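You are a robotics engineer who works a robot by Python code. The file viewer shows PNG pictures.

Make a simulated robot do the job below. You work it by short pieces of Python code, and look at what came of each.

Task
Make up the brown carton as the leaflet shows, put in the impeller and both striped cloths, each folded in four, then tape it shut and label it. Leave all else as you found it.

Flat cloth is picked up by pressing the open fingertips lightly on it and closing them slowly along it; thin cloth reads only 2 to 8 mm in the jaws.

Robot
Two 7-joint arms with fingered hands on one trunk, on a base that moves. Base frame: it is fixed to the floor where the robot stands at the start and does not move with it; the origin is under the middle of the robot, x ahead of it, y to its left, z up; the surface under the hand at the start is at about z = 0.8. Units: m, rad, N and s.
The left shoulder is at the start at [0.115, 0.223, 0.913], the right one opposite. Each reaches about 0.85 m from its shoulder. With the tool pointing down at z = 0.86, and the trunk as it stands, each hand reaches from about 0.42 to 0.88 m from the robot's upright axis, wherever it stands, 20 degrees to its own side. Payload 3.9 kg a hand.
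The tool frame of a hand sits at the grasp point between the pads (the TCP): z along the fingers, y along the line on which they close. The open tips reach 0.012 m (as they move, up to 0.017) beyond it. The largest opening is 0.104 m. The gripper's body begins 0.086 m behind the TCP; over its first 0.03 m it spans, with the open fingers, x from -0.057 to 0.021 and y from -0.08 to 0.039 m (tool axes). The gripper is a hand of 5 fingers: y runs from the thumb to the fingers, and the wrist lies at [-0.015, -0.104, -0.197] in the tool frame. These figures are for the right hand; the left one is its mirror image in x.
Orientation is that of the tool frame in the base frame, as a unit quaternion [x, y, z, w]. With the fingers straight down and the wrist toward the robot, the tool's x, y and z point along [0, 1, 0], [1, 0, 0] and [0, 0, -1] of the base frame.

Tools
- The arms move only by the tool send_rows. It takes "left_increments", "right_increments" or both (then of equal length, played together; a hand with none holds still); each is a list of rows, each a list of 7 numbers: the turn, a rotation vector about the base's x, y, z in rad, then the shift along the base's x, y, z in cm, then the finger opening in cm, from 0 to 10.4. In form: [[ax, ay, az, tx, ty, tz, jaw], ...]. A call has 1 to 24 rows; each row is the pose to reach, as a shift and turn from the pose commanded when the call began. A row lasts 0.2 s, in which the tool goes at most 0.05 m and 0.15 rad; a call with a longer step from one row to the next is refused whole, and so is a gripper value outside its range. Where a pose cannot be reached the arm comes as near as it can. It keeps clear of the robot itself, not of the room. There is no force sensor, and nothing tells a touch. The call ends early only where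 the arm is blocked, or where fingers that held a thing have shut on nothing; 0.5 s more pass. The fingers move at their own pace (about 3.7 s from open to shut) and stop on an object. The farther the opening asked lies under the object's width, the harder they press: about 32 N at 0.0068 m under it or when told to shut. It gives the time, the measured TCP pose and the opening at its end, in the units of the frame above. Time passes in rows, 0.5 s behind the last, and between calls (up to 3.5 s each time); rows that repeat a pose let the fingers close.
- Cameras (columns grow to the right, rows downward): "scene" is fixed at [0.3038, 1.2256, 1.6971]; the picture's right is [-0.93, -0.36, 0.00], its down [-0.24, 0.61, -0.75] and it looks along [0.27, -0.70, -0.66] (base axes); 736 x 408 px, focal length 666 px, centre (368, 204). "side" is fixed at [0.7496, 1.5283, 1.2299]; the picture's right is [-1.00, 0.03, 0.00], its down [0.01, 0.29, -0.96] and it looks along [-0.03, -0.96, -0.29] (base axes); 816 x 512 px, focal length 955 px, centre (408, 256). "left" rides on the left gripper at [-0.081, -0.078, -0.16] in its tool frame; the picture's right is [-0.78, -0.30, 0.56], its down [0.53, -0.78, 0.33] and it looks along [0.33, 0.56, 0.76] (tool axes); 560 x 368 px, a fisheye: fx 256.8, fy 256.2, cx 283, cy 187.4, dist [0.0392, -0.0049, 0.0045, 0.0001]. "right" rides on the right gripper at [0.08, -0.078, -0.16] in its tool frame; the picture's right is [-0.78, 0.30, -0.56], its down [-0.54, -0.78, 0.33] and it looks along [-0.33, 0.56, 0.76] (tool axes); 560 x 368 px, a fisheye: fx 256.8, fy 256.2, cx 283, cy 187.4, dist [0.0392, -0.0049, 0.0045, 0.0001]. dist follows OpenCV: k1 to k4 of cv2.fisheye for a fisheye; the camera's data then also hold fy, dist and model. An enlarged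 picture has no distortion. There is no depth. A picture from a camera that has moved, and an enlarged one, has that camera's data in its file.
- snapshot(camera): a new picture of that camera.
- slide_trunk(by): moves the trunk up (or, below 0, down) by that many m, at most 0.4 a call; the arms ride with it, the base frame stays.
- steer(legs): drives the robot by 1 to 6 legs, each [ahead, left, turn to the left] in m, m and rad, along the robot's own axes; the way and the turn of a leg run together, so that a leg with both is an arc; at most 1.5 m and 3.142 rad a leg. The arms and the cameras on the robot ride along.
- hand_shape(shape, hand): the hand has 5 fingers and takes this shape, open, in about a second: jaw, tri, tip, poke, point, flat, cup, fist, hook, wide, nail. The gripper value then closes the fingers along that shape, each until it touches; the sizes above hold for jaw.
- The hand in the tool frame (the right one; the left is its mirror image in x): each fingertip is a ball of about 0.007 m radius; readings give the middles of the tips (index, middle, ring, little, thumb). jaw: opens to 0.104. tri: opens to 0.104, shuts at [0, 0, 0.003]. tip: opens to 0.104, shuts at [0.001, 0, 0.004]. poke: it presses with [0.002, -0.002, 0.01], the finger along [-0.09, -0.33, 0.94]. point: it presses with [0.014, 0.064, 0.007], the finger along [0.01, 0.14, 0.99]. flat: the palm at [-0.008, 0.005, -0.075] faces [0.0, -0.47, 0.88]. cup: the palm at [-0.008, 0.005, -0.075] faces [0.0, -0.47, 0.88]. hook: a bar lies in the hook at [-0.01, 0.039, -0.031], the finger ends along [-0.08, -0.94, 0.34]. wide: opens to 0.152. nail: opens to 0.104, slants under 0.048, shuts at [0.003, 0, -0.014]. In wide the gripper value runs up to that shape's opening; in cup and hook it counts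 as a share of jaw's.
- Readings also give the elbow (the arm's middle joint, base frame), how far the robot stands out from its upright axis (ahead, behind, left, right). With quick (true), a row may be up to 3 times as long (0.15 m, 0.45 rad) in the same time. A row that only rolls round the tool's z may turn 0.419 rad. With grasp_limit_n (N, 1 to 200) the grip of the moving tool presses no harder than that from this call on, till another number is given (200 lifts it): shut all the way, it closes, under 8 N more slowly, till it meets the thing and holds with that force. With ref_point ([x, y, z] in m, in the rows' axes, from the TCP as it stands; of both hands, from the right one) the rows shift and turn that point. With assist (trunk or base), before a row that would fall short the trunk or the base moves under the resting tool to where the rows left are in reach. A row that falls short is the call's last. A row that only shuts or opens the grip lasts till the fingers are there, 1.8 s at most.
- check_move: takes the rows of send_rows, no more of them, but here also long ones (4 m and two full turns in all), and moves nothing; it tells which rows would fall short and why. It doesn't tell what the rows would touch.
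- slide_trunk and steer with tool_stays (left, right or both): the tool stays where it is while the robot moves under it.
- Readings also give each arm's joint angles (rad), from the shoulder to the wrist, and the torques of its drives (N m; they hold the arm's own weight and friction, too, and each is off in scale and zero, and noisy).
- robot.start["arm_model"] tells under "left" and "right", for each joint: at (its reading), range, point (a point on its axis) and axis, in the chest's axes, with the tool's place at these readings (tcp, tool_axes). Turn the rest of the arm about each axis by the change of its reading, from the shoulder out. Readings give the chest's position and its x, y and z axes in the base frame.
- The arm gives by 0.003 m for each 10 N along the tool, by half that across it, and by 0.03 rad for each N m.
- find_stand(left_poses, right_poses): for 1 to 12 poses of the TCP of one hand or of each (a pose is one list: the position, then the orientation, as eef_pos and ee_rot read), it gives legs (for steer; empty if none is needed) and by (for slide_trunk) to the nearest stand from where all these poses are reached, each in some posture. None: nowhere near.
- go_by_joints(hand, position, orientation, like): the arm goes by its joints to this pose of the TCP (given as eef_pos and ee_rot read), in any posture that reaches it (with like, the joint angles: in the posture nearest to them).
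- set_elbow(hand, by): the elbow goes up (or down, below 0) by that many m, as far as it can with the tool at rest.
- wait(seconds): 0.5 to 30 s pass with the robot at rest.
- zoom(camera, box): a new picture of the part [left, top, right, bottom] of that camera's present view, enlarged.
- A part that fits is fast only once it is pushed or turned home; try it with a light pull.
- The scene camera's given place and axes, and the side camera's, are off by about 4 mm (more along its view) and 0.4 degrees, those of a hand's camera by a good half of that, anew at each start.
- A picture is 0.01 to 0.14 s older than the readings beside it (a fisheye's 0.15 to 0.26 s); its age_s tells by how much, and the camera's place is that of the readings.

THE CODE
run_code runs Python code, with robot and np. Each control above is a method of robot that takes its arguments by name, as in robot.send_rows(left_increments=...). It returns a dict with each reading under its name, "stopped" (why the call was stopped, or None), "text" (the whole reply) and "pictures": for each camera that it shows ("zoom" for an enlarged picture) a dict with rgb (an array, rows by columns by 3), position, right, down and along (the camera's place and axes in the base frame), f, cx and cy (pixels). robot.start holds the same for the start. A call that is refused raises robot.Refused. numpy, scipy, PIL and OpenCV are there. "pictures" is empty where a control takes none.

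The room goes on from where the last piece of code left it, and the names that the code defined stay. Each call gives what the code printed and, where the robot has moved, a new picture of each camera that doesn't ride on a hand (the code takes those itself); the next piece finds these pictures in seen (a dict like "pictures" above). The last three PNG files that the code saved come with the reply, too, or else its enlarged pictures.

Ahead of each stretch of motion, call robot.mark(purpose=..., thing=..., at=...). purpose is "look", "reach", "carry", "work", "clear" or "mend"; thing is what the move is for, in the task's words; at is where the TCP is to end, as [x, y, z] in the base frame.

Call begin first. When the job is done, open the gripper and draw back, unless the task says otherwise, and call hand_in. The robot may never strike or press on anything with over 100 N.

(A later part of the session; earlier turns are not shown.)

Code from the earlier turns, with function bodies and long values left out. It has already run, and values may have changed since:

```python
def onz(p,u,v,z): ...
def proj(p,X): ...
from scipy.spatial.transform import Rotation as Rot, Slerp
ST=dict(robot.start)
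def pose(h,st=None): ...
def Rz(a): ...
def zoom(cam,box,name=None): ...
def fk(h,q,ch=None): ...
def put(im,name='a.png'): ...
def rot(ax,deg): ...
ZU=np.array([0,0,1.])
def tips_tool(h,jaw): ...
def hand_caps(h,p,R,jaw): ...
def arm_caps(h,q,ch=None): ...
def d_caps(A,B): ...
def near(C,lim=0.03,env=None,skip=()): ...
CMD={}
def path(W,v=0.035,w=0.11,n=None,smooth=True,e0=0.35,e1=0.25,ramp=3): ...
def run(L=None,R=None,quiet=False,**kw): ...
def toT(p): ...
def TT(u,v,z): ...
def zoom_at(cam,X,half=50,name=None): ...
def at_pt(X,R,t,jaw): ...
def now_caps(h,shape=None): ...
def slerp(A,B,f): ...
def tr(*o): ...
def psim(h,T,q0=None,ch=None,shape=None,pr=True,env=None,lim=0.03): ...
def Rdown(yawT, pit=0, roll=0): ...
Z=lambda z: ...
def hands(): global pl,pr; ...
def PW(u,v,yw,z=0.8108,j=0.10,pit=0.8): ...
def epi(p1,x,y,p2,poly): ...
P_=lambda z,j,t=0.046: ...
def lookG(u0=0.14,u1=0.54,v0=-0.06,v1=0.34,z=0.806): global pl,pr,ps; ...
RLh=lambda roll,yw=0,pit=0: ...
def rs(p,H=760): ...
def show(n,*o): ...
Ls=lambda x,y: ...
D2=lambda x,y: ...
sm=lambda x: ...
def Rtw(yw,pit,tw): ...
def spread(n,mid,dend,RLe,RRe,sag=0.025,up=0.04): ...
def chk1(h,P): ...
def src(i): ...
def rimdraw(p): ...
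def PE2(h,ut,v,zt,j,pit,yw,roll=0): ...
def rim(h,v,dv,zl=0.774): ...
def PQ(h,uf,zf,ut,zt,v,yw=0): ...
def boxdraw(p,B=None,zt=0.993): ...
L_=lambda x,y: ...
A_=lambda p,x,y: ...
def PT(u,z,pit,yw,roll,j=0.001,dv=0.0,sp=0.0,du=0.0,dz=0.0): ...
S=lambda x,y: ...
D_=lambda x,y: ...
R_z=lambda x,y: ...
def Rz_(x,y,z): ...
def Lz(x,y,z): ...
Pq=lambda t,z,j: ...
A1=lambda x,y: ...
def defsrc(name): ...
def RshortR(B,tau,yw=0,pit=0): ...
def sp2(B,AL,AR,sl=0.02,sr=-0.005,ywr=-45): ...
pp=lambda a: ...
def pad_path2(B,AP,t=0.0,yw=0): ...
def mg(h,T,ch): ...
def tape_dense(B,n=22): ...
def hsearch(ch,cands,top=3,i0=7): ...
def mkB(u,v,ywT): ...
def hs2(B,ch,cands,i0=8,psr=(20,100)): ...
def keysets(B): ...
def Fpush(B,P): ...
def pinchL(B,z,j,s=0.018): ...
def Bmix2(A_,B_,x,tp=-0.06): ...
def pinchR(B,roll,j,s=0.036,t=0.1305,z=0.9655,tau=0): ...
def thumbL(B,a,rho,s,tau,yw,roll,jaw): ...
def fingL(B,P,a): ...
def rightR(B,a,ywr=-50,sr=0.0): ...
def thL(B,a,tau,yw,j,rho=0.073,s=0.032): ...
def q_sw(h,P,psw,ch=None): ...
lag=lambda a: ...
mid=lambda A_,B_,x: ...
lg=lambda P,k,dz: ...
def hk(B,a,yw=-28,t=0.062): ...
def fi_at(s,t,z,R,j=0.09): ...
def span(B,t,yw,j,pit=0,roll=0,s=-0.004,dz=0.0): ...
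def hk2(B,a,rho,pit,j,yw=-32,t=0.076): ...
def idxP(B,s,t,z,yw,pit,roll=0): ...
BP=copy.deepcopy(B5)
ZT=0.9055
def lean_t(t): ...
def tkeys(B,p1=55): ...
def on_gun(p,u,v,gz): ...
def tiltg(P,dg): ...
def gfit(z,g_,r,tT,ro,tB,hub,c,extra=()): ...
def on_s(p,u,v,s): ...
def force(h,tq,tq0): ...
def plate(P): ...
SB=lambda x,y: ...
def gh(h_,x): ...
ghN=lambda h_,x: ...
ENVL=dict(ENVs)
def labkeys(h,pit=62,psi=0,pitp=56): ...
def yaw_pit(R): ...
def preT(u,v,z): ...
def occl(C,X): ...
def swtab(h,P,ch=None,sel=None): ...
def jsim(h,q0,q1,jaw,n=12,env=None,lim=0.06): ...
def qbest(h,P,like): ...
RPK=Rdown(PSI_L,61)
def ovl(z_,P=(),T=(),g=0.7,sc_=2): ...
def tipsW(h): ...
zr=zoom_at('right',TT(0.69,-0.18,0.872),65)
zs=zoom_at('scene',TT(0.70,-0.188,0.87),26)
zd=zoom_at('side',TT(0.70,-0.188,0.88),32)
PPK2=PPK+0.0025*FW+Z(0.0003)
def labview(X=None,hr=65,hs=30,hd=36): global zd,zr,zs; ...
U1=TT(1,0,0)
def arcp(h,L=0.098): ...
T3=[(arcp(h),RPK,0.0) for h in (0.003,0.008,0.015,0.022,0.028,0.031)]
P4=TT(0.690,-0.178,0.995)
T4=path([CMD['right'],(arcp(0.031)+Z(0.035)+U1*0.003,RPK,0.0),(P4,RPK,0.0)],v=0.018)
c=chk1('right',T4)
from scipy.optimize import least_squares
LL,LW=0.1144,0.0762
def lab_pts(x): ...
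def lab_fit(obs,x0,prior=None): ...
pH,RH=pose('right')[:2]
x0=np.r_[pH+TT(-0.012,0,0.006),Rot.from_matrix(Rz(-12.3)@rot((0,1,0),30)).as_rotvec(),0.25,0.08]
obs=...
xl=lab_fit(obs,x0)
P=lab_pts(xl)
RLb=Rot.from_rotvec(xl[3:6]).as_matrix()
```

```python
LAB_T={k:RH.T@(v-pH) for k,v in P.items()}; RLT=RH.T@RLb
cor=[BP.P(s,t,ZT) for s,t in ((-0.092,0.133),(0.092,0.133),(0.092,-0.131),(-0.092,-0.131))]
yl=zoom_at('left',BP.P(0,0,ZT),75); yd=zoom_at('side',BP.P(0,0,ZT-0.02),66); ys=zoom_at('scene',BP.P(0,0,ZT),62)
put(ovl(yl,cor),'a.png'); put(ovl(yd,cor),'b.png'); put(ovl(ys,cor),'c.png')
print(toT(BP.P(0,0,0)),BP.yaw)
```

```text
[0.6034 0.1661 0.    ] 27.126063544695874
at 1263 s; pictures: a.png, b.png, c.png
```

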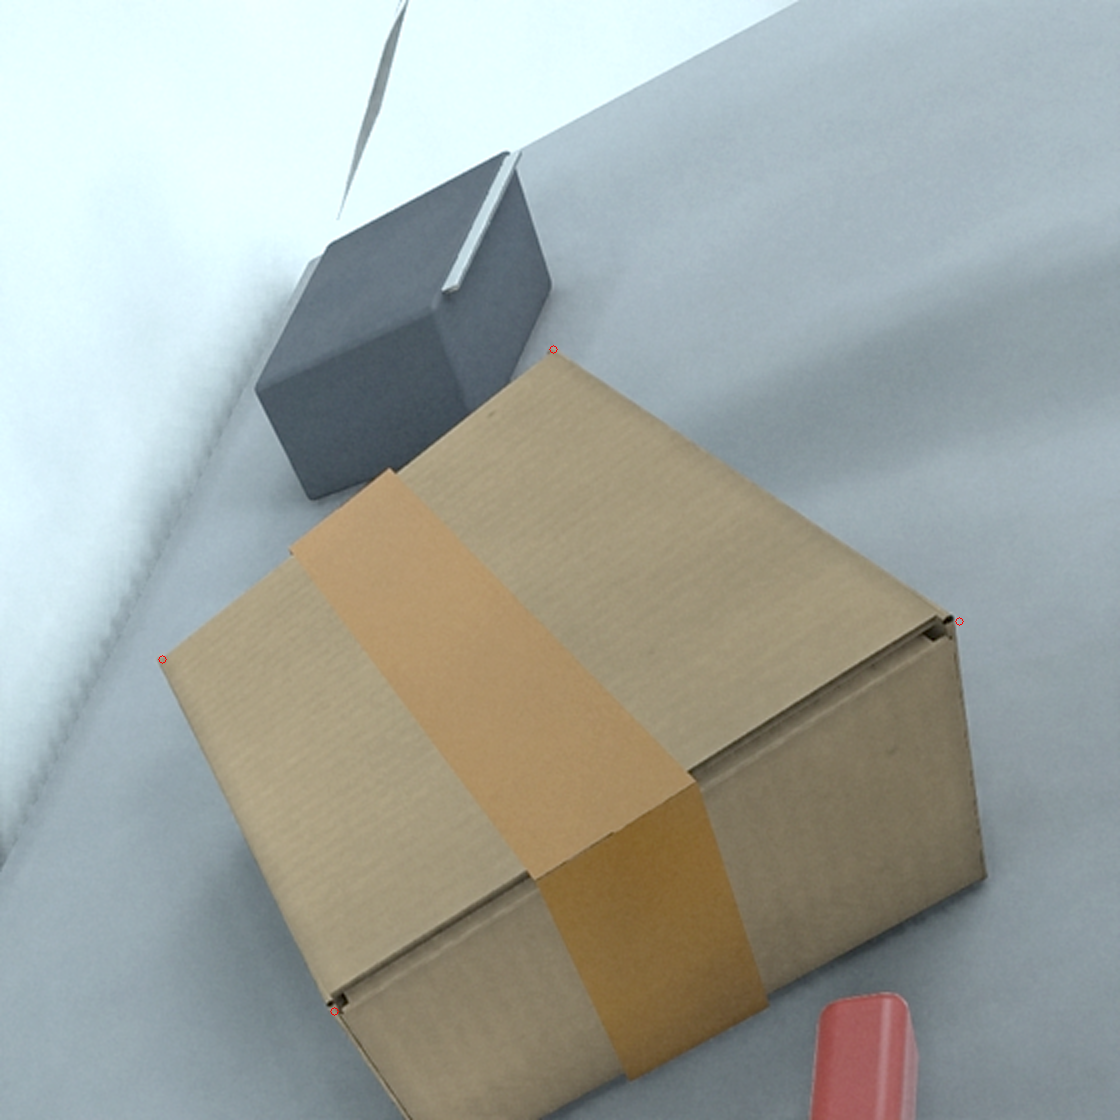

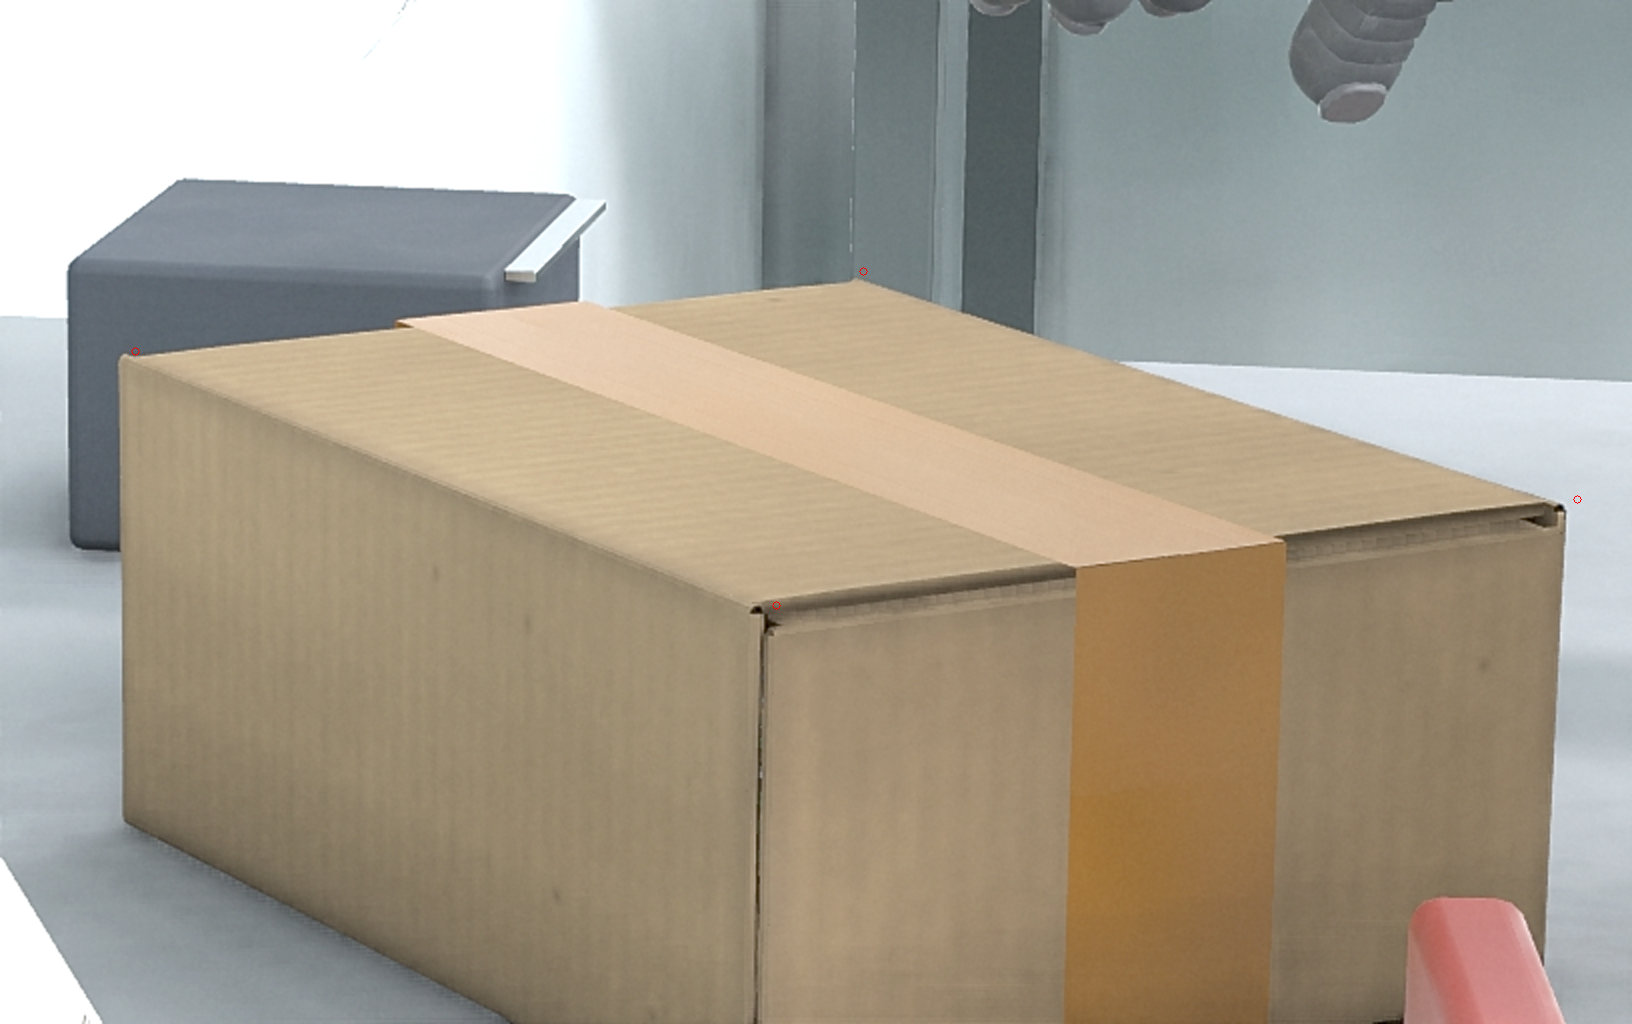

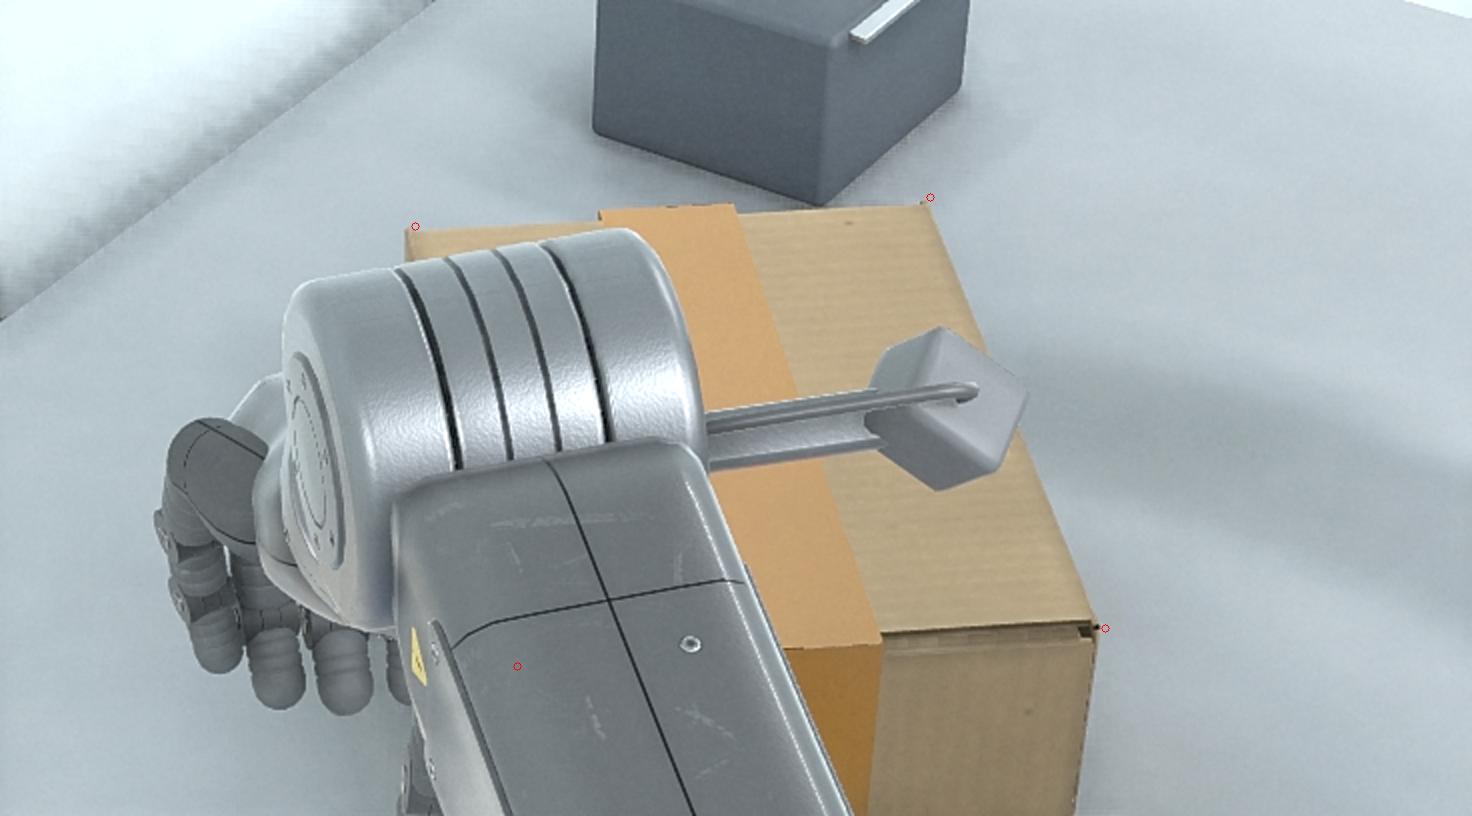

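```python
cs=[show('nl',(yl,951/2,619/2),(yd,1562/2,509/2),(ys,1097/2,626/2)),show('fl',(yl,328/2,1002/2),(yd,752/2,609/2)),show('fr',(yl,158/2,662/2),(yd,121/2,358/2),(ys,405/2,231/2)),show('nr',(yl,554/2,351/2),(yd,857/2,280/2),(ys,928/2,204/2)),
show('t nl',(yl,696/2,780/2),(yd,1285/2,542/2),(ys,882/2,645/2)),show('t nr',(yl,389/2,468/2),(yd,590/2,303/2),(ys,734/2,204/2)),show('t fr',(yl,288/2,550/2),(yd,398/2,322/2),(ys,601/2,211/2))]
print([np.round(BP.inv(c),4).tolist() for c in cs])
print('on ZT, left cam',[np.round(BP.inv(onz(yl,x/2,y/2,0.9045)),4).tolist() for x,y in ((951,619),(328,1002),(158,662),(554,351),(696,780),(537,880),(389,468),(288,550))])
z1=zoom('scene',[215,180,340,300]); put(ovl(z1,g=1.0),'a.png')
z2=zoom('scene',[185,290,260,375]); put(ovl(z2,g=1.0,sc_=1),'b.png')
```

```text
nl [0.451  0.2069 0.9028] [np.float64(1.8), np.float64(1.1), np.float64(1.4)]
fl [0.5951 0.3221 0.9033] [np.float64(0.1), np.float64(0.2)]
fr [0.7605 0.1241 0.9038] [np.float64(1.2), np.float64(0.2), np.float64(1.7)]
nr [0.6162 0.0056 0.903 ] [np.float64(1.2), np.float64(1.3), np.float64(1.5)]
t nl [0.502  0.2527 0.9042] [np.float64(2.3), np.float64(0.8), np.float64(2.3)]
t nr [0.6719 0.0462 0.9047] [np.float64(2.0), np.float64(2.3), np.float64(1.4)]
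t fr [0.7092 0.0767 0.9047] [np.float64(1.2), np.float64(1.1), np.float64(0.9)]
[[-0.0919, 0.1283, 0.9028], [0.0927, 0.1258, 0.9033], [0.0946, -0.1323, 0.9038], [-0.0921, -0.1322, 0.903], [-0.0234, 0.1313, 0.9042], [-0.0233, -0.1361, 0.9047], [0.0249, -0.1362, 0.9047]]
on ZT, left cam [[-0.0918, 0.1299, 0.9045], [0.0926, 0.1271, 0.9045], [0.0939, -0.1322, 0.9045], [-0.0921, -0.1304, 0.9045], [-0.0243, 0.1304, 0.9045], [0.0233, 0.1306, 0.9045], [-0.0239, -0.14, 0.9045], [0.0248, -0.1388, 0.9045]]
at 1263 s; pictures: a.png, b.png
```

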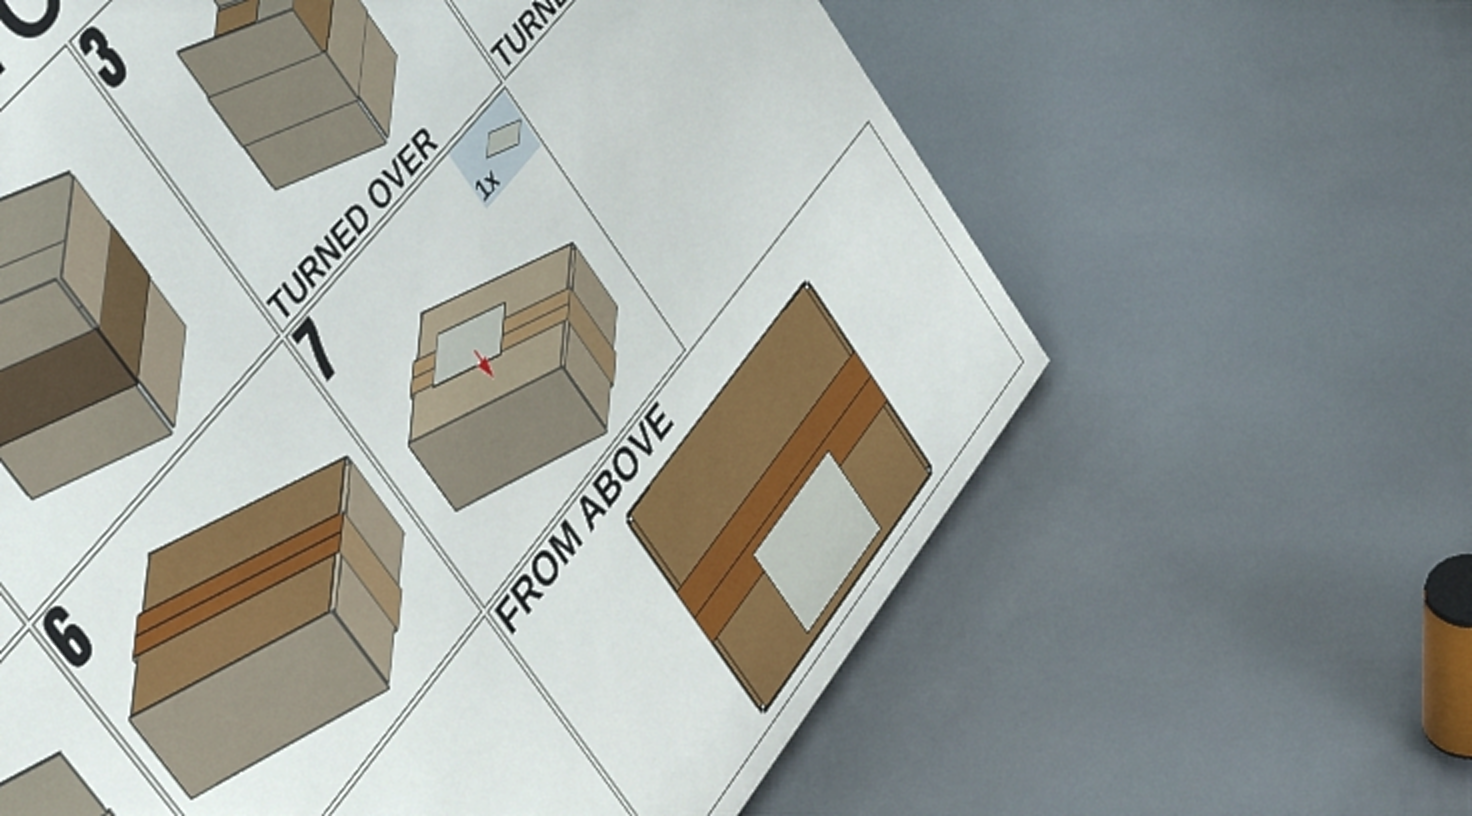

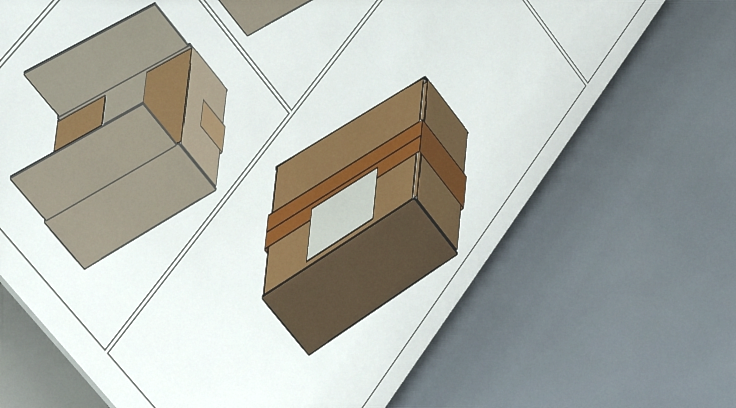

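```python
SL,TLc,ZL=-0.0455,-0.0025,0.9040
def Rlab(tilt):
    a=np.radians(tilt); X=-BP.T*np.cos(a)-ZU*np.sin(a); Y=BP.S; return np.stack([X,Y,np.cross(X,Y)],1)
RPL=Rlab(33.5)@RLT.T; print(yaw_pit(RPL))
NOSE=BP.P(SL,TLc-LL/2,ZL)
PPRE=(NOSE+Z(0.025)-RPL@LAB_T['C3'],RPL,0.0); print(toT(PPRE[0]),BP.inv(PPRE[0]))
PEND=BP.P(SL,TLc+LL/2-0.004,ZL+0.026)-RPL@LAB_T['C0']; print('end',BP.inv(PEND))
swtab('right',PPRE); print('end'); swtab('right',(PEND,RPL))
CL=now_caps('left')
Tc=path([CMD['right'],(TT(0.65,-0.05,1.02),slerp(RPK,RPL,0.4),0),(PPRE[0]+Z(0.012)-BP.T*0.03+TT(0.01,-0.02,0),slerp(RPK,RPL,0.92),0),PPRE],v=0.03,w=0.1)
oc=psim('right',Tc,env=ENVL,lim=0.05); print('left',round(min(d_caps(C,CL) for _,C in oc),3), chk1('right',Tc))
print(np.array([o[0] for o in oc])[::2].round(2))
```

```text
(np.float64(-41.6), np.float64(60.7), np.float64(4.1))
[0.5614 0.1442 0.9975] [-0.0464  0.0097  0.9975]
end [-0.0464  0.037   0.9215]
0 [ 0.1  -0.08 -0.64  1.84  1.51  1.35 -1.87] 0.33 [0.156 0.107 0.906]
0 [ 0.1  -0.08 -0.64  1.84 -1.63 -1.35  1.27] 0.33 [0.156 0.107 0.906]
12 [ 0.2   0.05 -0.78  1.84  1.63  1.52 -1.87] 0.45 [0.188 0.069 0.91 ]
12 [ 0.2   0.05 -0.78  1.84 -1.51 -1.52  1.27] 0.45 [0.188 0.069 0.91 ]
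24 [ 0.32  0.15 -0.92  1.84  1.75  1.69 -1.85] 0.31 [0.223 0.037 0.923]
24 [ 0.32  0.15 -0.92  1.84 -1.39 -1.69  1.29] 0.31 [0.223 0.037 0.923]
36 [ 0.46  0.24 -1.09  1.84  1.87  1.86 -1.81] 0.15 [0.26  0.011 0.943]
36 [ 0.46  0.24 -1.09  1.84 -1.27 -1.86  1.34] 0.15 [0.26  0.011 0.943]
end
0 [ 0.06 -0.05 -0.72  1.63  1.44  1.45 -1.62] 0.35 [0.142 0.101 0.904]
0 [ 0.06 -0.05 -0.72  1.63 -1.7  -1.45  1.52] 0.35 [0.142 0.101 0.904]
12 [ 0.16  0.05 -0.87  1.63  1.58  1.61 -1.63] 0.4 [0.174 0.069 0.907]
12 [ 0.16  0.05 -0.87  1.63 -1.56 -1.61  1.51] 0.4 [0.174 0.069 0.907]
24 [ 0.28  0.13 -1.03  1.63  1.72  1.76 -1.62] 0.24 [0.209 0.043 0.917]
24 [ 0.28  0.13 -1.03  1.63 -1.42 -1.76  1.52] 0.24 [0.209 0.043 0.917]
36 [ 0.42  0.2  -1.2   1.63  1.87  1.92 -1.58] 0.09 [0.246 0.024 0.934]
36 [ 0.42  0.2  -1.2   1.63 -1.27 -1.92  1.56] 0.09 [0.246 0.024 0.934]
right n 15 ikerr 0.0000 margin 0.02 (J2 row 11) elbow z min 0.902 q [-0.07 -0.37 -0.4   1.84 -1.92 -1.    1.35] {}
left 0.173 every row is in reach
[[ 0.18  0.82 -0.04  1.38 -0.29  0.29  1.13]
 [ 0.1   0.73  0.02  1.61 -0.32  0.03  1.07]
 [ 0.05  0.53  0.03  1.85 -0.44 -0.28  0.96]
 [ 0.04  0.22  0.    1.99 -0.69 -0.46  0.87]
 [ 0.01 -0.15 -0.03  2.02 -1.12 -0.49  0.89]
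 [-0.03 -0.36 -0.15  1.95 -1.68 -0.63  1.19]
 [-0.06 -0.38 -0.32  1.87 -1.88 -0.88  1.33]
 [-0.07 -0.37 -0.4   1.84 -1.92 -1.    1.35]]
at 1263 s; pictures: scene, side
```

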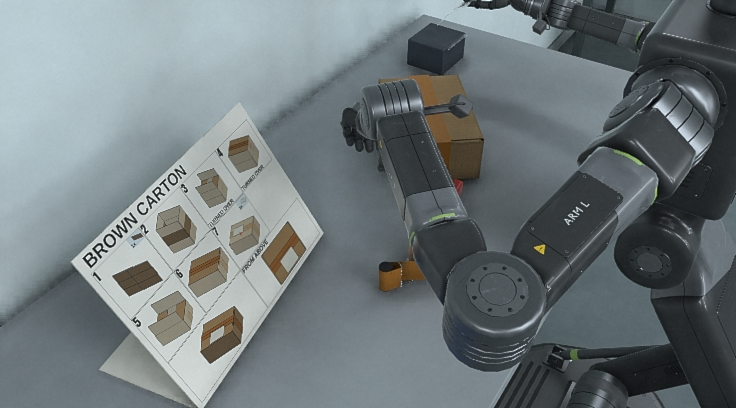

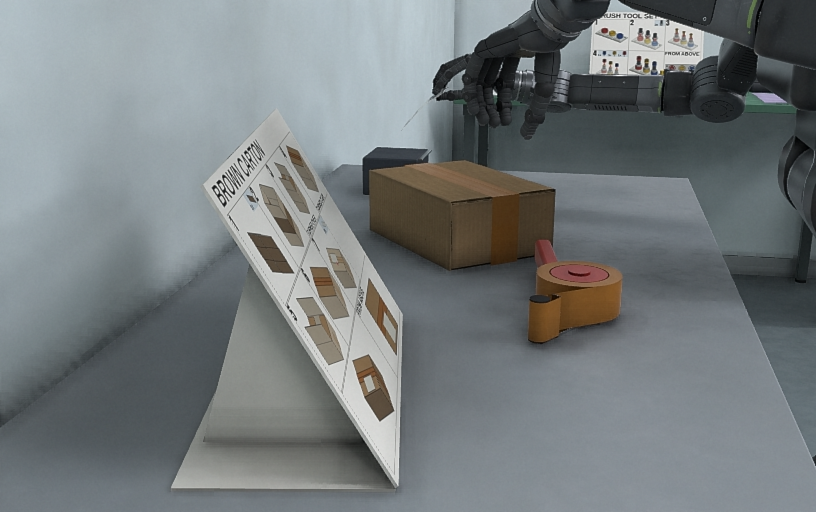

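```python
qn=np.array(ST['right_joint angles'])
for dz in (0.0,0.012):
    Pq=(PPRE[0]+Z(dz),RPL,0); qb=qbest('right',Pq,np.array([0.2,0.05,-0.78,1.84,-1.51,-1.52,1.27]))
    print(qb.round(2))
    for a in np.linspace(0,1,9):
        q=qn*(1-a)+qb*a; p,R_,pts,_=fk('right',q); C=hand_caps('right',p,R_,0)+arm_caps('right',q)
        nz=min((p+R_@LAB_T[k])[2] for k in('L3','R3'))
        if dz==0: print(round(a,2),toT(p).round(3),[float(v) for v in yaw_pit(R_)],'nose',toT(p+R_@LAB_T['C3']).round(3),round(nz,3),near(C,0.05,ENVL),round(float(d_caps(C,CL)),3))
```

```text
[ 0.2   0.05 -0.78  1.84 -1.51 -1.52  1.27]
0.0 [ 0.689 -0.179  0.997] [10.1, 61.2, -0.1] nose [ 0.76  -0.181  0.93 ] 0.927 {} 0.336
0.12 [ 0.699 -0.133  0.934] [5.6, 53.5, -2.0] nose [ 0.76  -0.144  0.859] 0.854 {'block': 0.049} 0.336
0.25 [ 0.701 -0.085  0.891] [1.0, 48.7, -5.3] nose [ 0.754 -0.107  0.812] 0.805 {'block': 0.028} 0.336
0.38 [ 0.696 -0.038  0.87 ] [-4.0, 46.8, -8.7] nose [ 0.745 -0.069  0.791] 0.781 {'box': 0.019} 0.336
0.5 [0.686 0.008 0.869] [-9.9, 47.8, -11.3] nose [ 0.732 -0.031  0.792] 0.781 {'box': -0.022} 0.336
0.62 [0.669 0.051 0.887] [-16.9, 51.0, -11.9] nose [0.714 0.006 0.813] 0.802 {'box': -0.025} 0.336
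0.75 [0.643 0.09  0.918] [-24.8, 55.2, -9.6] nose [0.688 0.039 0.848] 0.838 {'box': -0.009} 0.278
0.88 [0.608 0.121 0.957] [-33.1, 59.0, -4.2] nose [0.652 0.068 0.889] 0.883 {'box': 0.016} 0.22
1.0 [0.561 0.144 0.997] [-41.6, 60.7, 4.1] nose [0.606 0.091 0.929] 0.929 {} 0.173
[ 0.21  0.04 -0.77  1.87 -1.51 -1.52  1.23]
at 1263 s; pictures: none, as the robot has not moved
```

```python
Tdesc=path([PPRE,(PEND,RPL,0),(PEND+BP.T*0.04,RPL,0.01)],v=0.012)
best=[]
for (u1,v1,z1_,y1,p1) in [(0.65,-0.05,1.02,-10,61),(0.66,-0.12,1.02,-25,61),(0.62,-0.13,1.03,-30,58),(0.62,-0.13,1.06,-20,50),(0.66,-0.13,1.05,-35,61),(0.60,-0.12,1.02,-40,61),(0.66,-0.02,1.05,10,55),(0.68,-0.08,1.0,-35,66),(0.63,-0.10,1.0,-45,66)]:
    Tc_=path([CMD['right'],(TT(u1,v1,z1_),Rdown(y1,p1,0),0),(PPRE[0]+Z(0.012)-BP.T*0.05+TT(-0.005,-0.02,0),RPL,0),PPRE],v=0.03,w=0.1)
    print((u1,v1,z1_,y1,p1),end=' '); oc=psim('right',Tc_+Tdesc,env=ENVL,lim=0.0); print('     q at pre',oc[len(Tc_)-1][0].round(2),'minJ2',min(o[0][1] for o in oc).round(2),len(Tc_))
```

```text
(0.65, -0.05, 1.02, -10, 61) right n 30 ikerr 0.0000 margin 0.04 (J2 row 12) elbow z min 0.902 q [-0.07 -0.21 -0.65  1.62 -1.9  -1.36  1.56] {'box': (-0.005, 29)}
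     q at pre [-0.06 -0.34 -0.42  1.84 -1.89 -1.03  1.34] minJ2 -0.36 16
(0.66, -0.12, 1.02, -25, 61) right n 33 ikerr 0.0000 margin 0.05 (J2 row 15) elbow z min 0.905 q [-0.07 -0.21 -0.66  1.62 -1.9  -1.36  1.55] {'box': (-0.005, 32)}
     q at pre [-0.05 -0.33 -0.42  1.84 -1.88 -1.03  1.34] minJ2 -0.35 19
(0.62, -0.13, 1.03, -30, 58) right n 34 ikerr 0.0000 margin 0.16 (J2 row 18) elbow z min 0.902 q [-0.04 -0.17 -0.7   1.62 -1.85 -1.41  1.54] {'box': (-0.005, 33)}
     q at pre [-0.   -0.23 -0.5   1.84 -1.78 -1.15  1.3 ] minJ2 -0.24 20
(0.62, -0.13, 1.06, -20, 50) right n 33 ikerr 0.0000 margin 0.33 (J2 row 32) elbow z min 0.904 q [ 0.06 -0.07 -0.84  1.62 -1.71 -1.56  1.51] {'box': (-0.005, 32)}
     q at pre [ 0.16  0.   -0.73  1.84 -1.56 -1.46  1.27] minJ2 -0.07 19
(0.66, -0.13, 1.05, -35, 61) right n 35 ikerr 0.0000 margin 0.17 (J2 row 19) elbow z min 0.906 q [-0.04 -0.17 -0.7   1.62 -1.85 -1.41  1.54] {'box': (-0.005, 34)}
     q at pre [-0.   -0.23 -0.5   1.84 -1.78 -1.15  1.3 ] minJ2 -0.24 21
(0.6, -0.12, 1.02, -40, 61) right n 35 ikerr 0.0000 margin 0.06 (J2 row 17) elbow z min 0.903 q [-0.07 -0.21 -0.66  1.62 -1.9  -1.36  1.55] {'box': (-0.005, 34)}
     q at pre [-0.05 -0.33 -0.43  1.84 -1.87 -1.04  1.34] minJ2 -0.35 21
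(0.66, -0.02, 1.05, 10, 55) right n 34 ikerr 0.0000 margin 0.30 (J2 row 33) elbow z min 0.904 q [ 0.03 -0.1  -0.79  1.62 -1.76 -1.51  1.51] {'box': (-0.005, 33)}
     q at pre [ 0.1  -0.08 -0.64  1.84 -1.63 -1.35  1.27] minJ2 -0.1 20
(0.68, -0.08, 1.0, -35, 66) right n 34 ikerr 0.0000 margin -0.95 (J2 row 19) elbow z min 0.915 q [-0.32 -1.05  0.17  1.62 -0.13  0.82 -0.69] {'box': (-0.005, 33)}
     q at pre [ 0.24 -1.35  0.82  1.84 -0.75  0.66 -0.3 ] minJ2 -1.35 20
(0.63, -0.1, 1.0, -45, 66) right n 35 ikerr 0.0000 margin -0.96 (J2 row 20) elbow z min 0.906 q [-0.28 -1.13  0.29  1.62 -0.28  0.84 -0.58] {'box': (-0.005, 34)}
     q at pre [ 0.31 -1.36  0.91  1.84 -0.78  0.68 -0.28] minJ2 -1.36 21
at 1263 s; pictures: none, as the robot has not moved
```

```python
Tc=path([CMD['right'],(TT(0.635,-0.10,1.065),Rdown(-14,51,0),0),(PPRE[0]+Z(0.018)-BP.T*0.045+TT(-0.005,-0.02,0),slerp(Rdown(-14,51,0),RPL,0.85),0),PPRE],v=0.032,w=0.1)
oc=psim('right',Tc+Tdesc[:-5],env=ENVL,lim=0.03); print(len(Tc),oc[len(Tc)-1][0].round(2),'nose min',min(min((p+R_@LAB_T[k])[2] for k in('L3','R3')) for p,R_,_ in Tc).round(3))
def labcaps(p,R_):
    return [(p+R_@LAB_T[a+str(k)],p+R_@LAB_T[a+str(k+1)],0.001) for a in 'LCR' for k in range(3)]
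CRend=oc[-1][1]
for ywl,jl in ((-51,0.015),(-65,0.015),(-80,0.015)):
    RLp=Rdown(ywl,0); tl_=tips_tool('left',jl); ctr=(tl_[0]+tl_[1]+tl_[4]*2)/4
    PIN=at_pt(BP.P(SL,TLc-0.030,ZL+0.008),RLp,ctr,jl)
    HOV=(PIN[0]+BP.S*0.085-BP.T*0.005+Z(0.10),RLp,jl)
    Th=path([CMD['left'],(TT(0.62,0.38,1.07),slerp(CMD['left'][1],RLp,0.5),0.022),HOV],n=len(Tc))
    oL=psim('left',Th+path([HOV,(PIN[0]+Z(0.03),RLp,jl),PIN],v=0.02),env=ENVL,lim=0.03)
    print(ywl,'carry',round(min(d_caps(a[1],b[1]+labcaps(*P_[:2])) for a,b,P_ in zip(oL[:len(Tc)],oc,Tc)),3),'descent',round(min(d_caps(oL[len(Tc)-1][1],b[1]) for b in oc[len(Tc):]),3),'pin',round(min(d_caps(a[1],CRend) for a in oL[len(Tc):]),3),
          'tips',[np.round(BP.inv(PIN[0]+RLp@t_),3).tolist() for t_ in tl_], 'occl',occl(oL[len(Tc)-1][1],NOSE))
```

```text
right n 25 ikerr 0.0000 margin 0.35 (J4 row 7) elbow z min 0.904 q [ 0.11 -0.   -0.79  1.63 -1.63 -1.52  1.51] {'box': (-0.001, 24)}
16 [ 0.17  0.01 -0.74  1.84 -1.55 -1.47  1.27] nose min 0.929
left n 27 ikerr 0.0000 margin 0.31 (J2 row 26) elbow z min 1.079 q [ 1.08 -0.09 -1.21  1.2   0.78 -1.1   0.28] {'box': (-0.002, 26)}
-51 carry 0.046 descent 0.068 pin 0.029 tips [[-0.053, -0.047, 0.912], [-0.036, -0.048, 0.911], [-0.02, -0.049, 0.915], [-0.005, -0.05, 0.928], [-0.047, -0.018, 0.913]] occl [-0.038, 0.125]
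left n 27 ikerr 0.0000 margin 0.31 (J2 row 26) elbow z min 1.084 q [ 1.09 -0.09 -1.18  1.12  0.99 -1.06 -0.08] {'box': (-0.002, 26)}
-65 carry 0.049 descent 0.072 pin 0.031 tips [[-0.056, -0.045, 0.912], [-0.04, -0.049, 0.911], [-0.024, -0.054, 0.915], [-0.01, -0.059, 0.928], [-0.043, -0.018, 0.913]] occl [-0.043, 0.124]
left n 27 ikerr 0.0000 margin 0.27 (J2 row 15) elbow z min 1.092 q [ 1.11 -0.13 -1.14  0.98  1.2  -1.09 -0.49] {'box': (-0.002, 26)}
-80 carry 0.046 descent 0.069 pin 0.033 tips [[-0.059, -0.042, 0.912], [-0.044, -0.05, 0.911], [-0.031, -0.059, 0.915], [-0.018, -0.068, 0.928], [-0.039, -0.019, 0.913]] occl [-0.036, 0.122]
at 1263 s; pictures: none, as the robot has not moved
```

```python
ywl,jl=-55,0.015
RLp=Rdown(ywl,0); tl_=tips_tool('left',jl); ctr=(tl_[0]+tl_[1]+tl_[4]*2)/4
PIN=at_pt(BP.P(SL-0.003,TLc-0.030,ZL+0.008),RLp,ctr,jl)
HOV=(PIN[0]+BP.S*0.095-BP.T*0.005+Z(0.10),RLp,jl)
Th=path([CMD['left'],(TT(0.63,0.39,1.07),slerp(CMD['left'][1],RLp,0.5),0.022),HOV],n=len(Tc))
oL=psim('left',Th,env=ENVL,lim=0.05); dmin=min(d_caps(a[1],b[1]+labcaps(*P_[:2])) for a,b,P_ in zip(oL,oc,Tc)); print(dmin)
c1=chk1('right',Tc); c2=chk1('left',Th); print(c1,c2)
if 'every' in c1 and 'every' in c2 and dmin>0.04:
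    r=run(L=Th,R=Tc); print(r['right_width'],r['right_fingertips'])
def tgt_segs(z=ZL):
    c=[BP.P(SL+a*LW/2,TLc+b*LL/2,z) for a,b in ((-1,-1),(1,-1),(1,1),(-1,1))]; return c
def placeview(hl=75,hr=100,hd=50,X=None):
    global yl,yr,yd
    X=BP.P(SL,TLc-0.01,ZL+0.03) if X is None else X
    yl=zoom_at('left',X,hl); yr=zoom_at('right',X,hr); yd=zoom_at('side',X,hd)
    p,R_=pose('right')[:2]; G=[p+R_@LAB_T[k] for k in ('L0','R0','L3','R3')]
    for z_,n in ((yl,'a'),(yr,'b'),(yd,'c')): put(ovl(z_,tgt_segs(),G,g=0.85),n+'.png')
placeview()
```

```text
left n 16 ikerr 0.0000 margin 0.35 (J2 row 15) elbow z min 1.117 q [ 1.28 -0.05 -1.05  1.03  1.05 -1.2  -0.05] {}
0.053073734000788776
every row is in reach every row is in reach
left p [0.6831 0.0204 1.0153] err mm [ 0.6 -0.3 -0.1] deg [-0.2  0.2  0.1] w 0.0152 q [1.283, -0.038, -1.066, 1.051, 1.058, -1.189, -0.024]
right p [0.5805 0.0208 0.9975] err mm [ 1.3 -0.5 -0. ] deg [-0.4 -0.   0.3] w 0.0004 q [0.271, 0.117, -0.869, 1.847, -1.449, -1.623, 1.285]
0.0004 [[0.006, 0.0062, 0.0044], [-0.0113, 0.0078, 0.0029], [-0.0267, 0.0063, 0.0001], [-0.0419, 0.0055, -0.012], [0.0005, -0.0045, 0.002]]
at 1267 s; pictures: scene, side, a.png, b.png, c.png
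```

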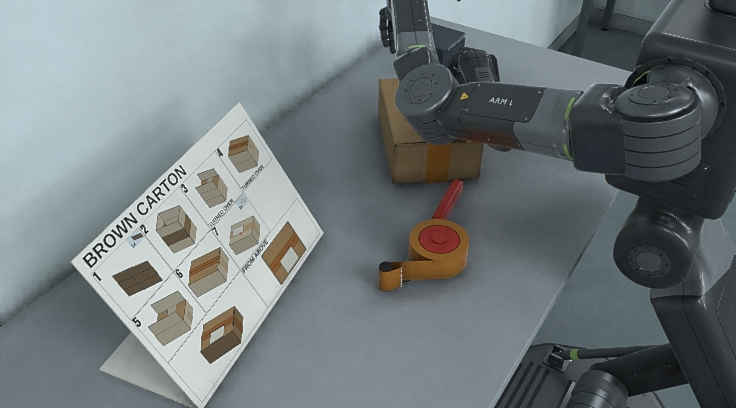

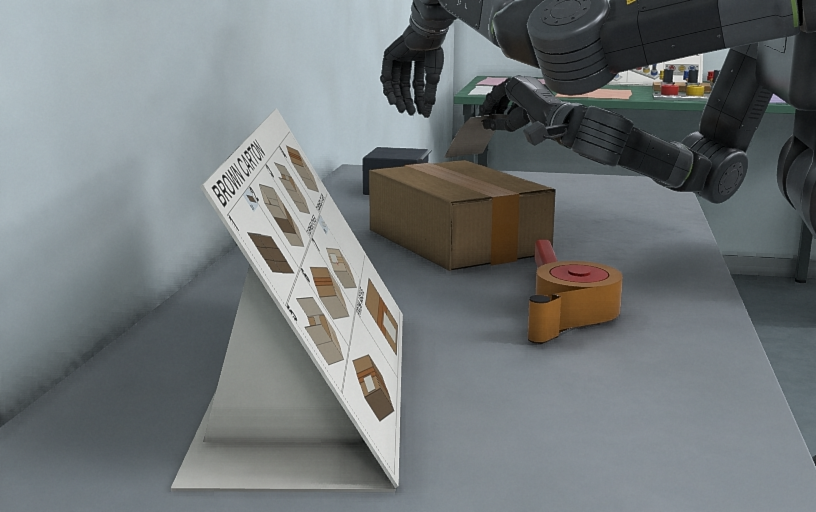

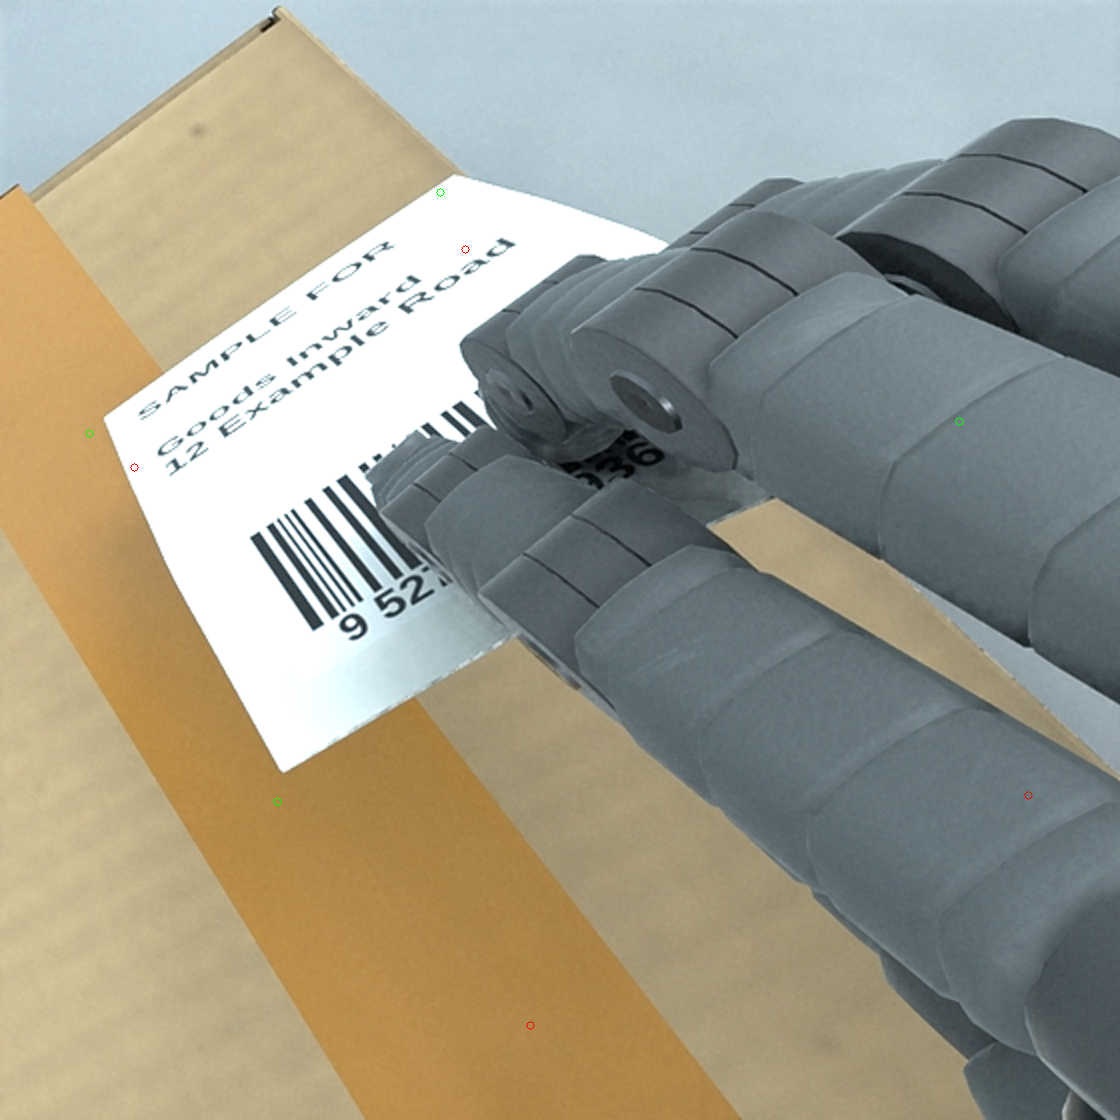

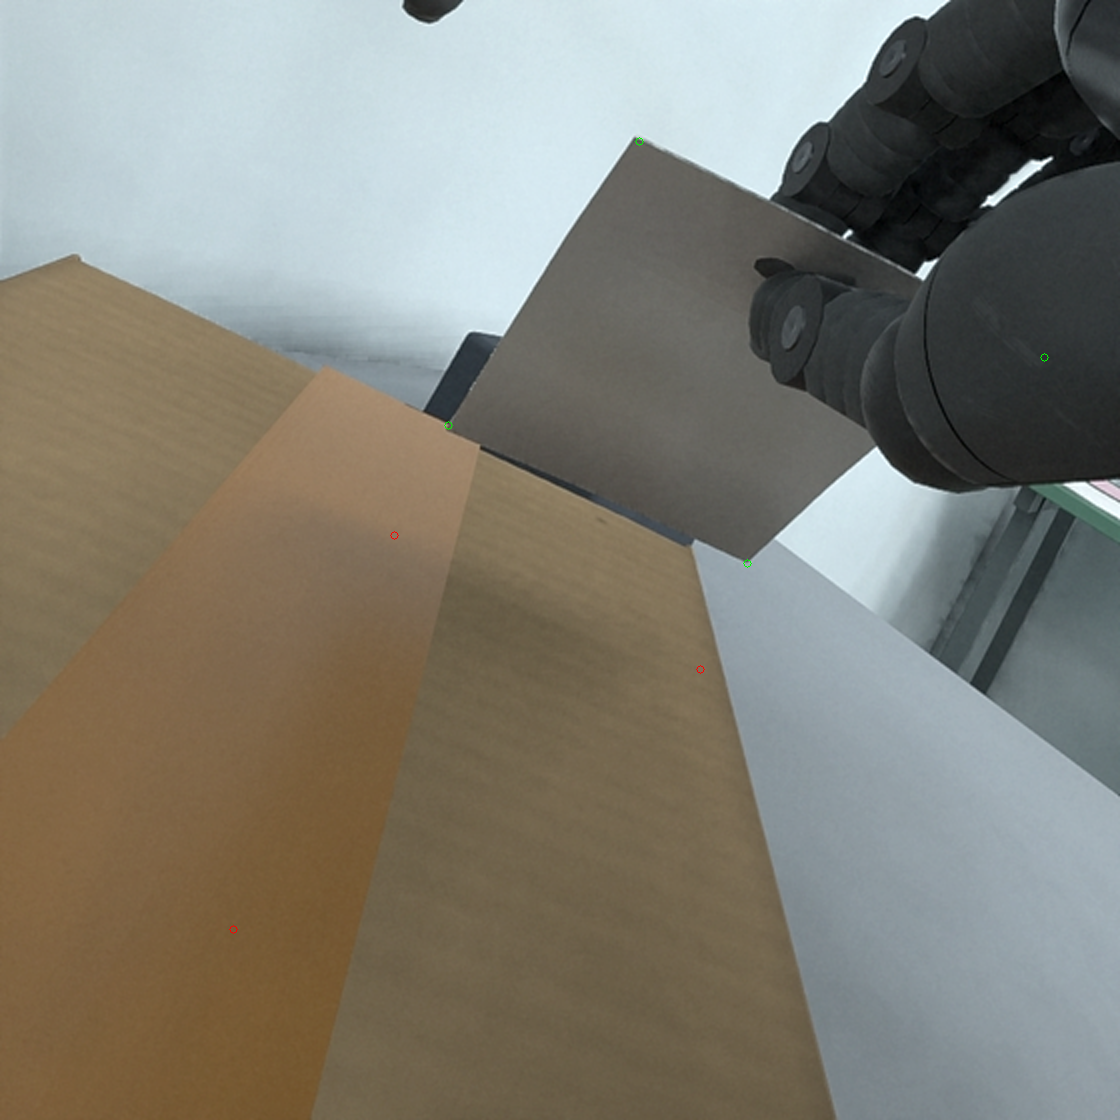

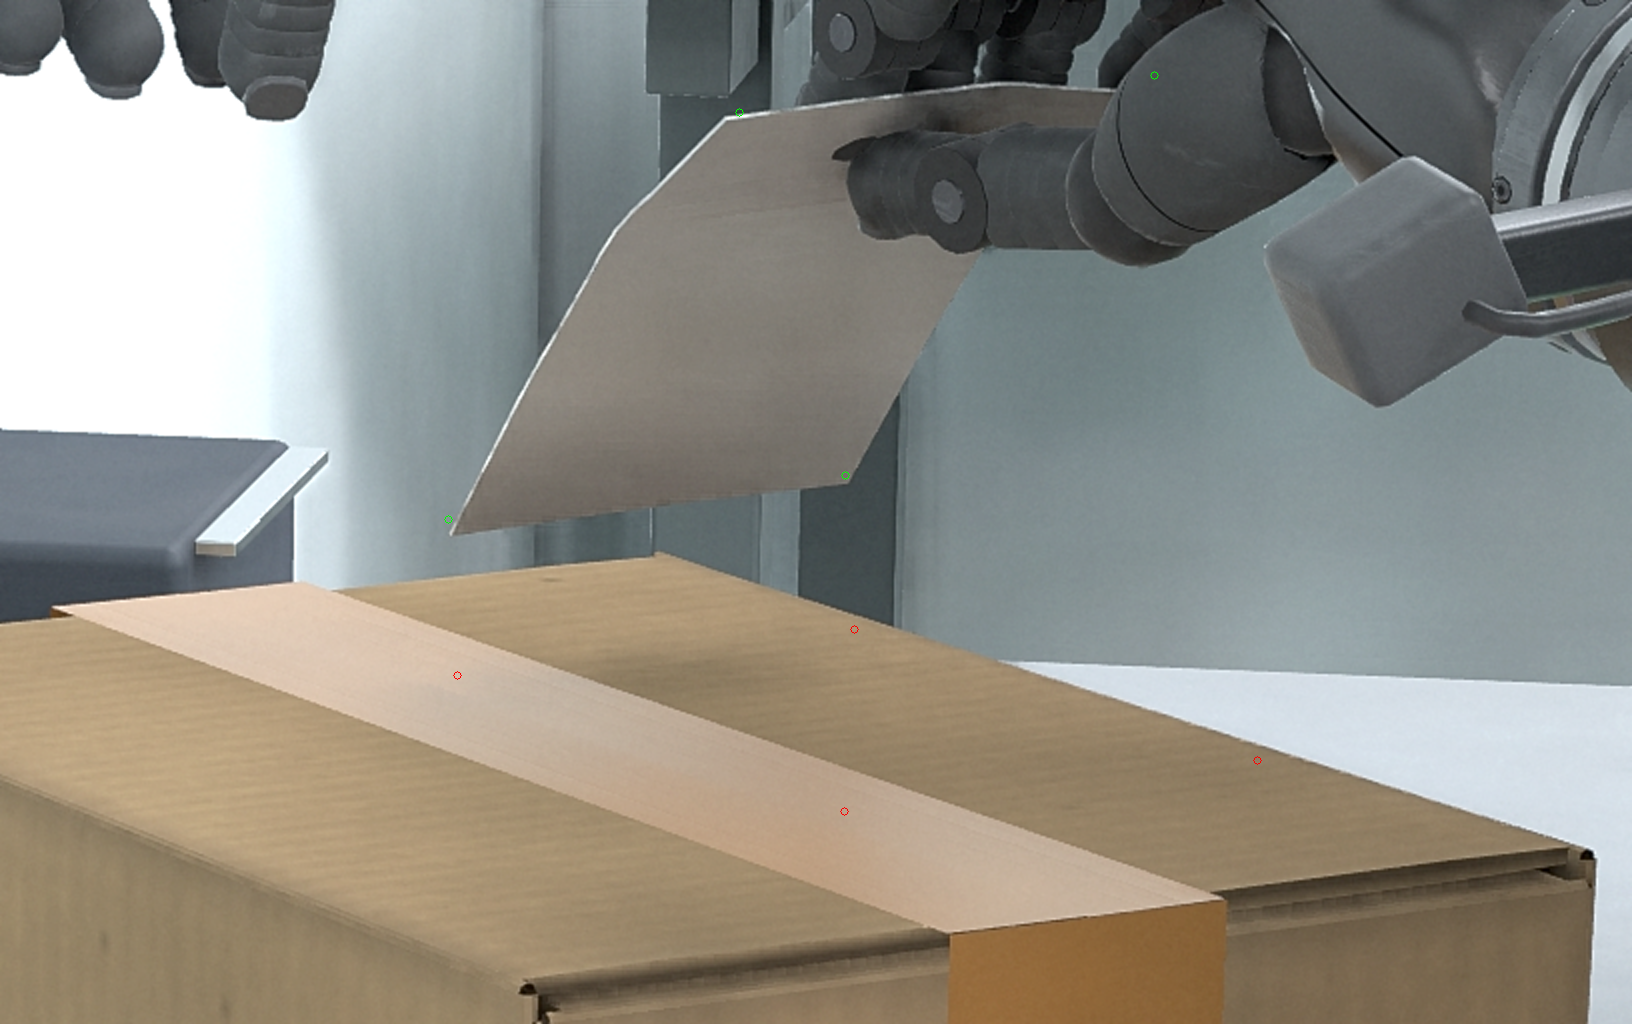

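```python
def Bq(X): return np.round(BP.inv(X),4).tolist()
L3=tr((yl,104/2,418/2),(yr,447/2,427/2),(yd,453/2,535/2)); R3=tr((yl,456/2,174/2),(yr,747/2,563/2),(yd,848/2,483/2)); L0=tr((yl,283/2,772/2),(yr,636/2,137/2),(yd,726/2,119/2))
print('L3',Bq(L3),'R3',Bq(R3),'L0',Bq(L0),np.linalg.norm(L3-R3))
for nm,o in (('L3',((yl,104/2,418/2),(yr,447/2,427/2))),('R3',((yl,456/2,174/2),(yr,747/2,563/2))),('L0',((yl,283/2,772/2),(yr,636/2,137/2))),('nr',((yl,281/2,8/2),(yr,692/2,543/2))),('tape nr',((yl,17/2,186/2),(yr,481/2,446/2)))): print(nm,'hands only',Bq(tr(*o)))
print('nr 3',Bq(tr((yl,281/2,8/2),(yr,692/2,543/2),(yd,660/2,553/2))))
print('left on top',[Bq(onz(yl,x/2,y/2,0.904))[:2] for x,y in ((281,8),(17,186),(456,174),(1119,768),(161,372),(415,700),(742,1119),(0,535),(366,1119))])
print('right on top',[Bq(onz(yr,x/2,y/2,0.904))[:2] for x,y in ((692,543),(834,1119),(481,446),(312,1119),(326,366),(0,740))])
p,R_=pose('right')[:2]; print('model',[Bq(p+R_@LAB_T[k]) for k in ('L3','R3','L0','R0')])
```

```text
L3 [-0.0082, -0.0628, 0.9271] R3 [-0.085, -0.0638, 0.9281] L0 [-0.0071, 0.0199, 1.0051] 0.07676797427144932
L3 hands only [-0.0082, -0.0623, 0.9282]
R3 hands only [-0.0849, -0.0632, 0.9288]
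L0 hands only [-0.0075, 0.0203, 1.0059]
nr hands only [-0.0904, -0.1294, 0.9066]
tape nr hands only [-0.0223, -0.1351, 0.9044]
nr 3 [-0.0908, -0.1308, 0.9049]
left on top [[-0.0931, -0.1306], [-0.0237, -0.1352], [-0.0925, -0.0737], [-0.0943, 0.0563], [-0.0239, -0.074], [-0.0241, 0.0056], [-0.0246, 0.0754], [0.0248, -0.0634], [0.0234, 0.0571]]
right on top [[-0.0907, -0.1377], [-0.0905, 0.051], [-0.021, -0.1371], [-0.022, 0.0739], [0.0282, -0.1436], [0.0276, 0.0395]]
model [[-0.0062, -0.0609, 0.9293], [-0.0824, -0.0614, 0.9295], [-0.0065, 0.0227, 1.0058], [-0.0827, 0.0222, 1.006]]
at 1267 s; pictures: none, as the robot has not moved
```

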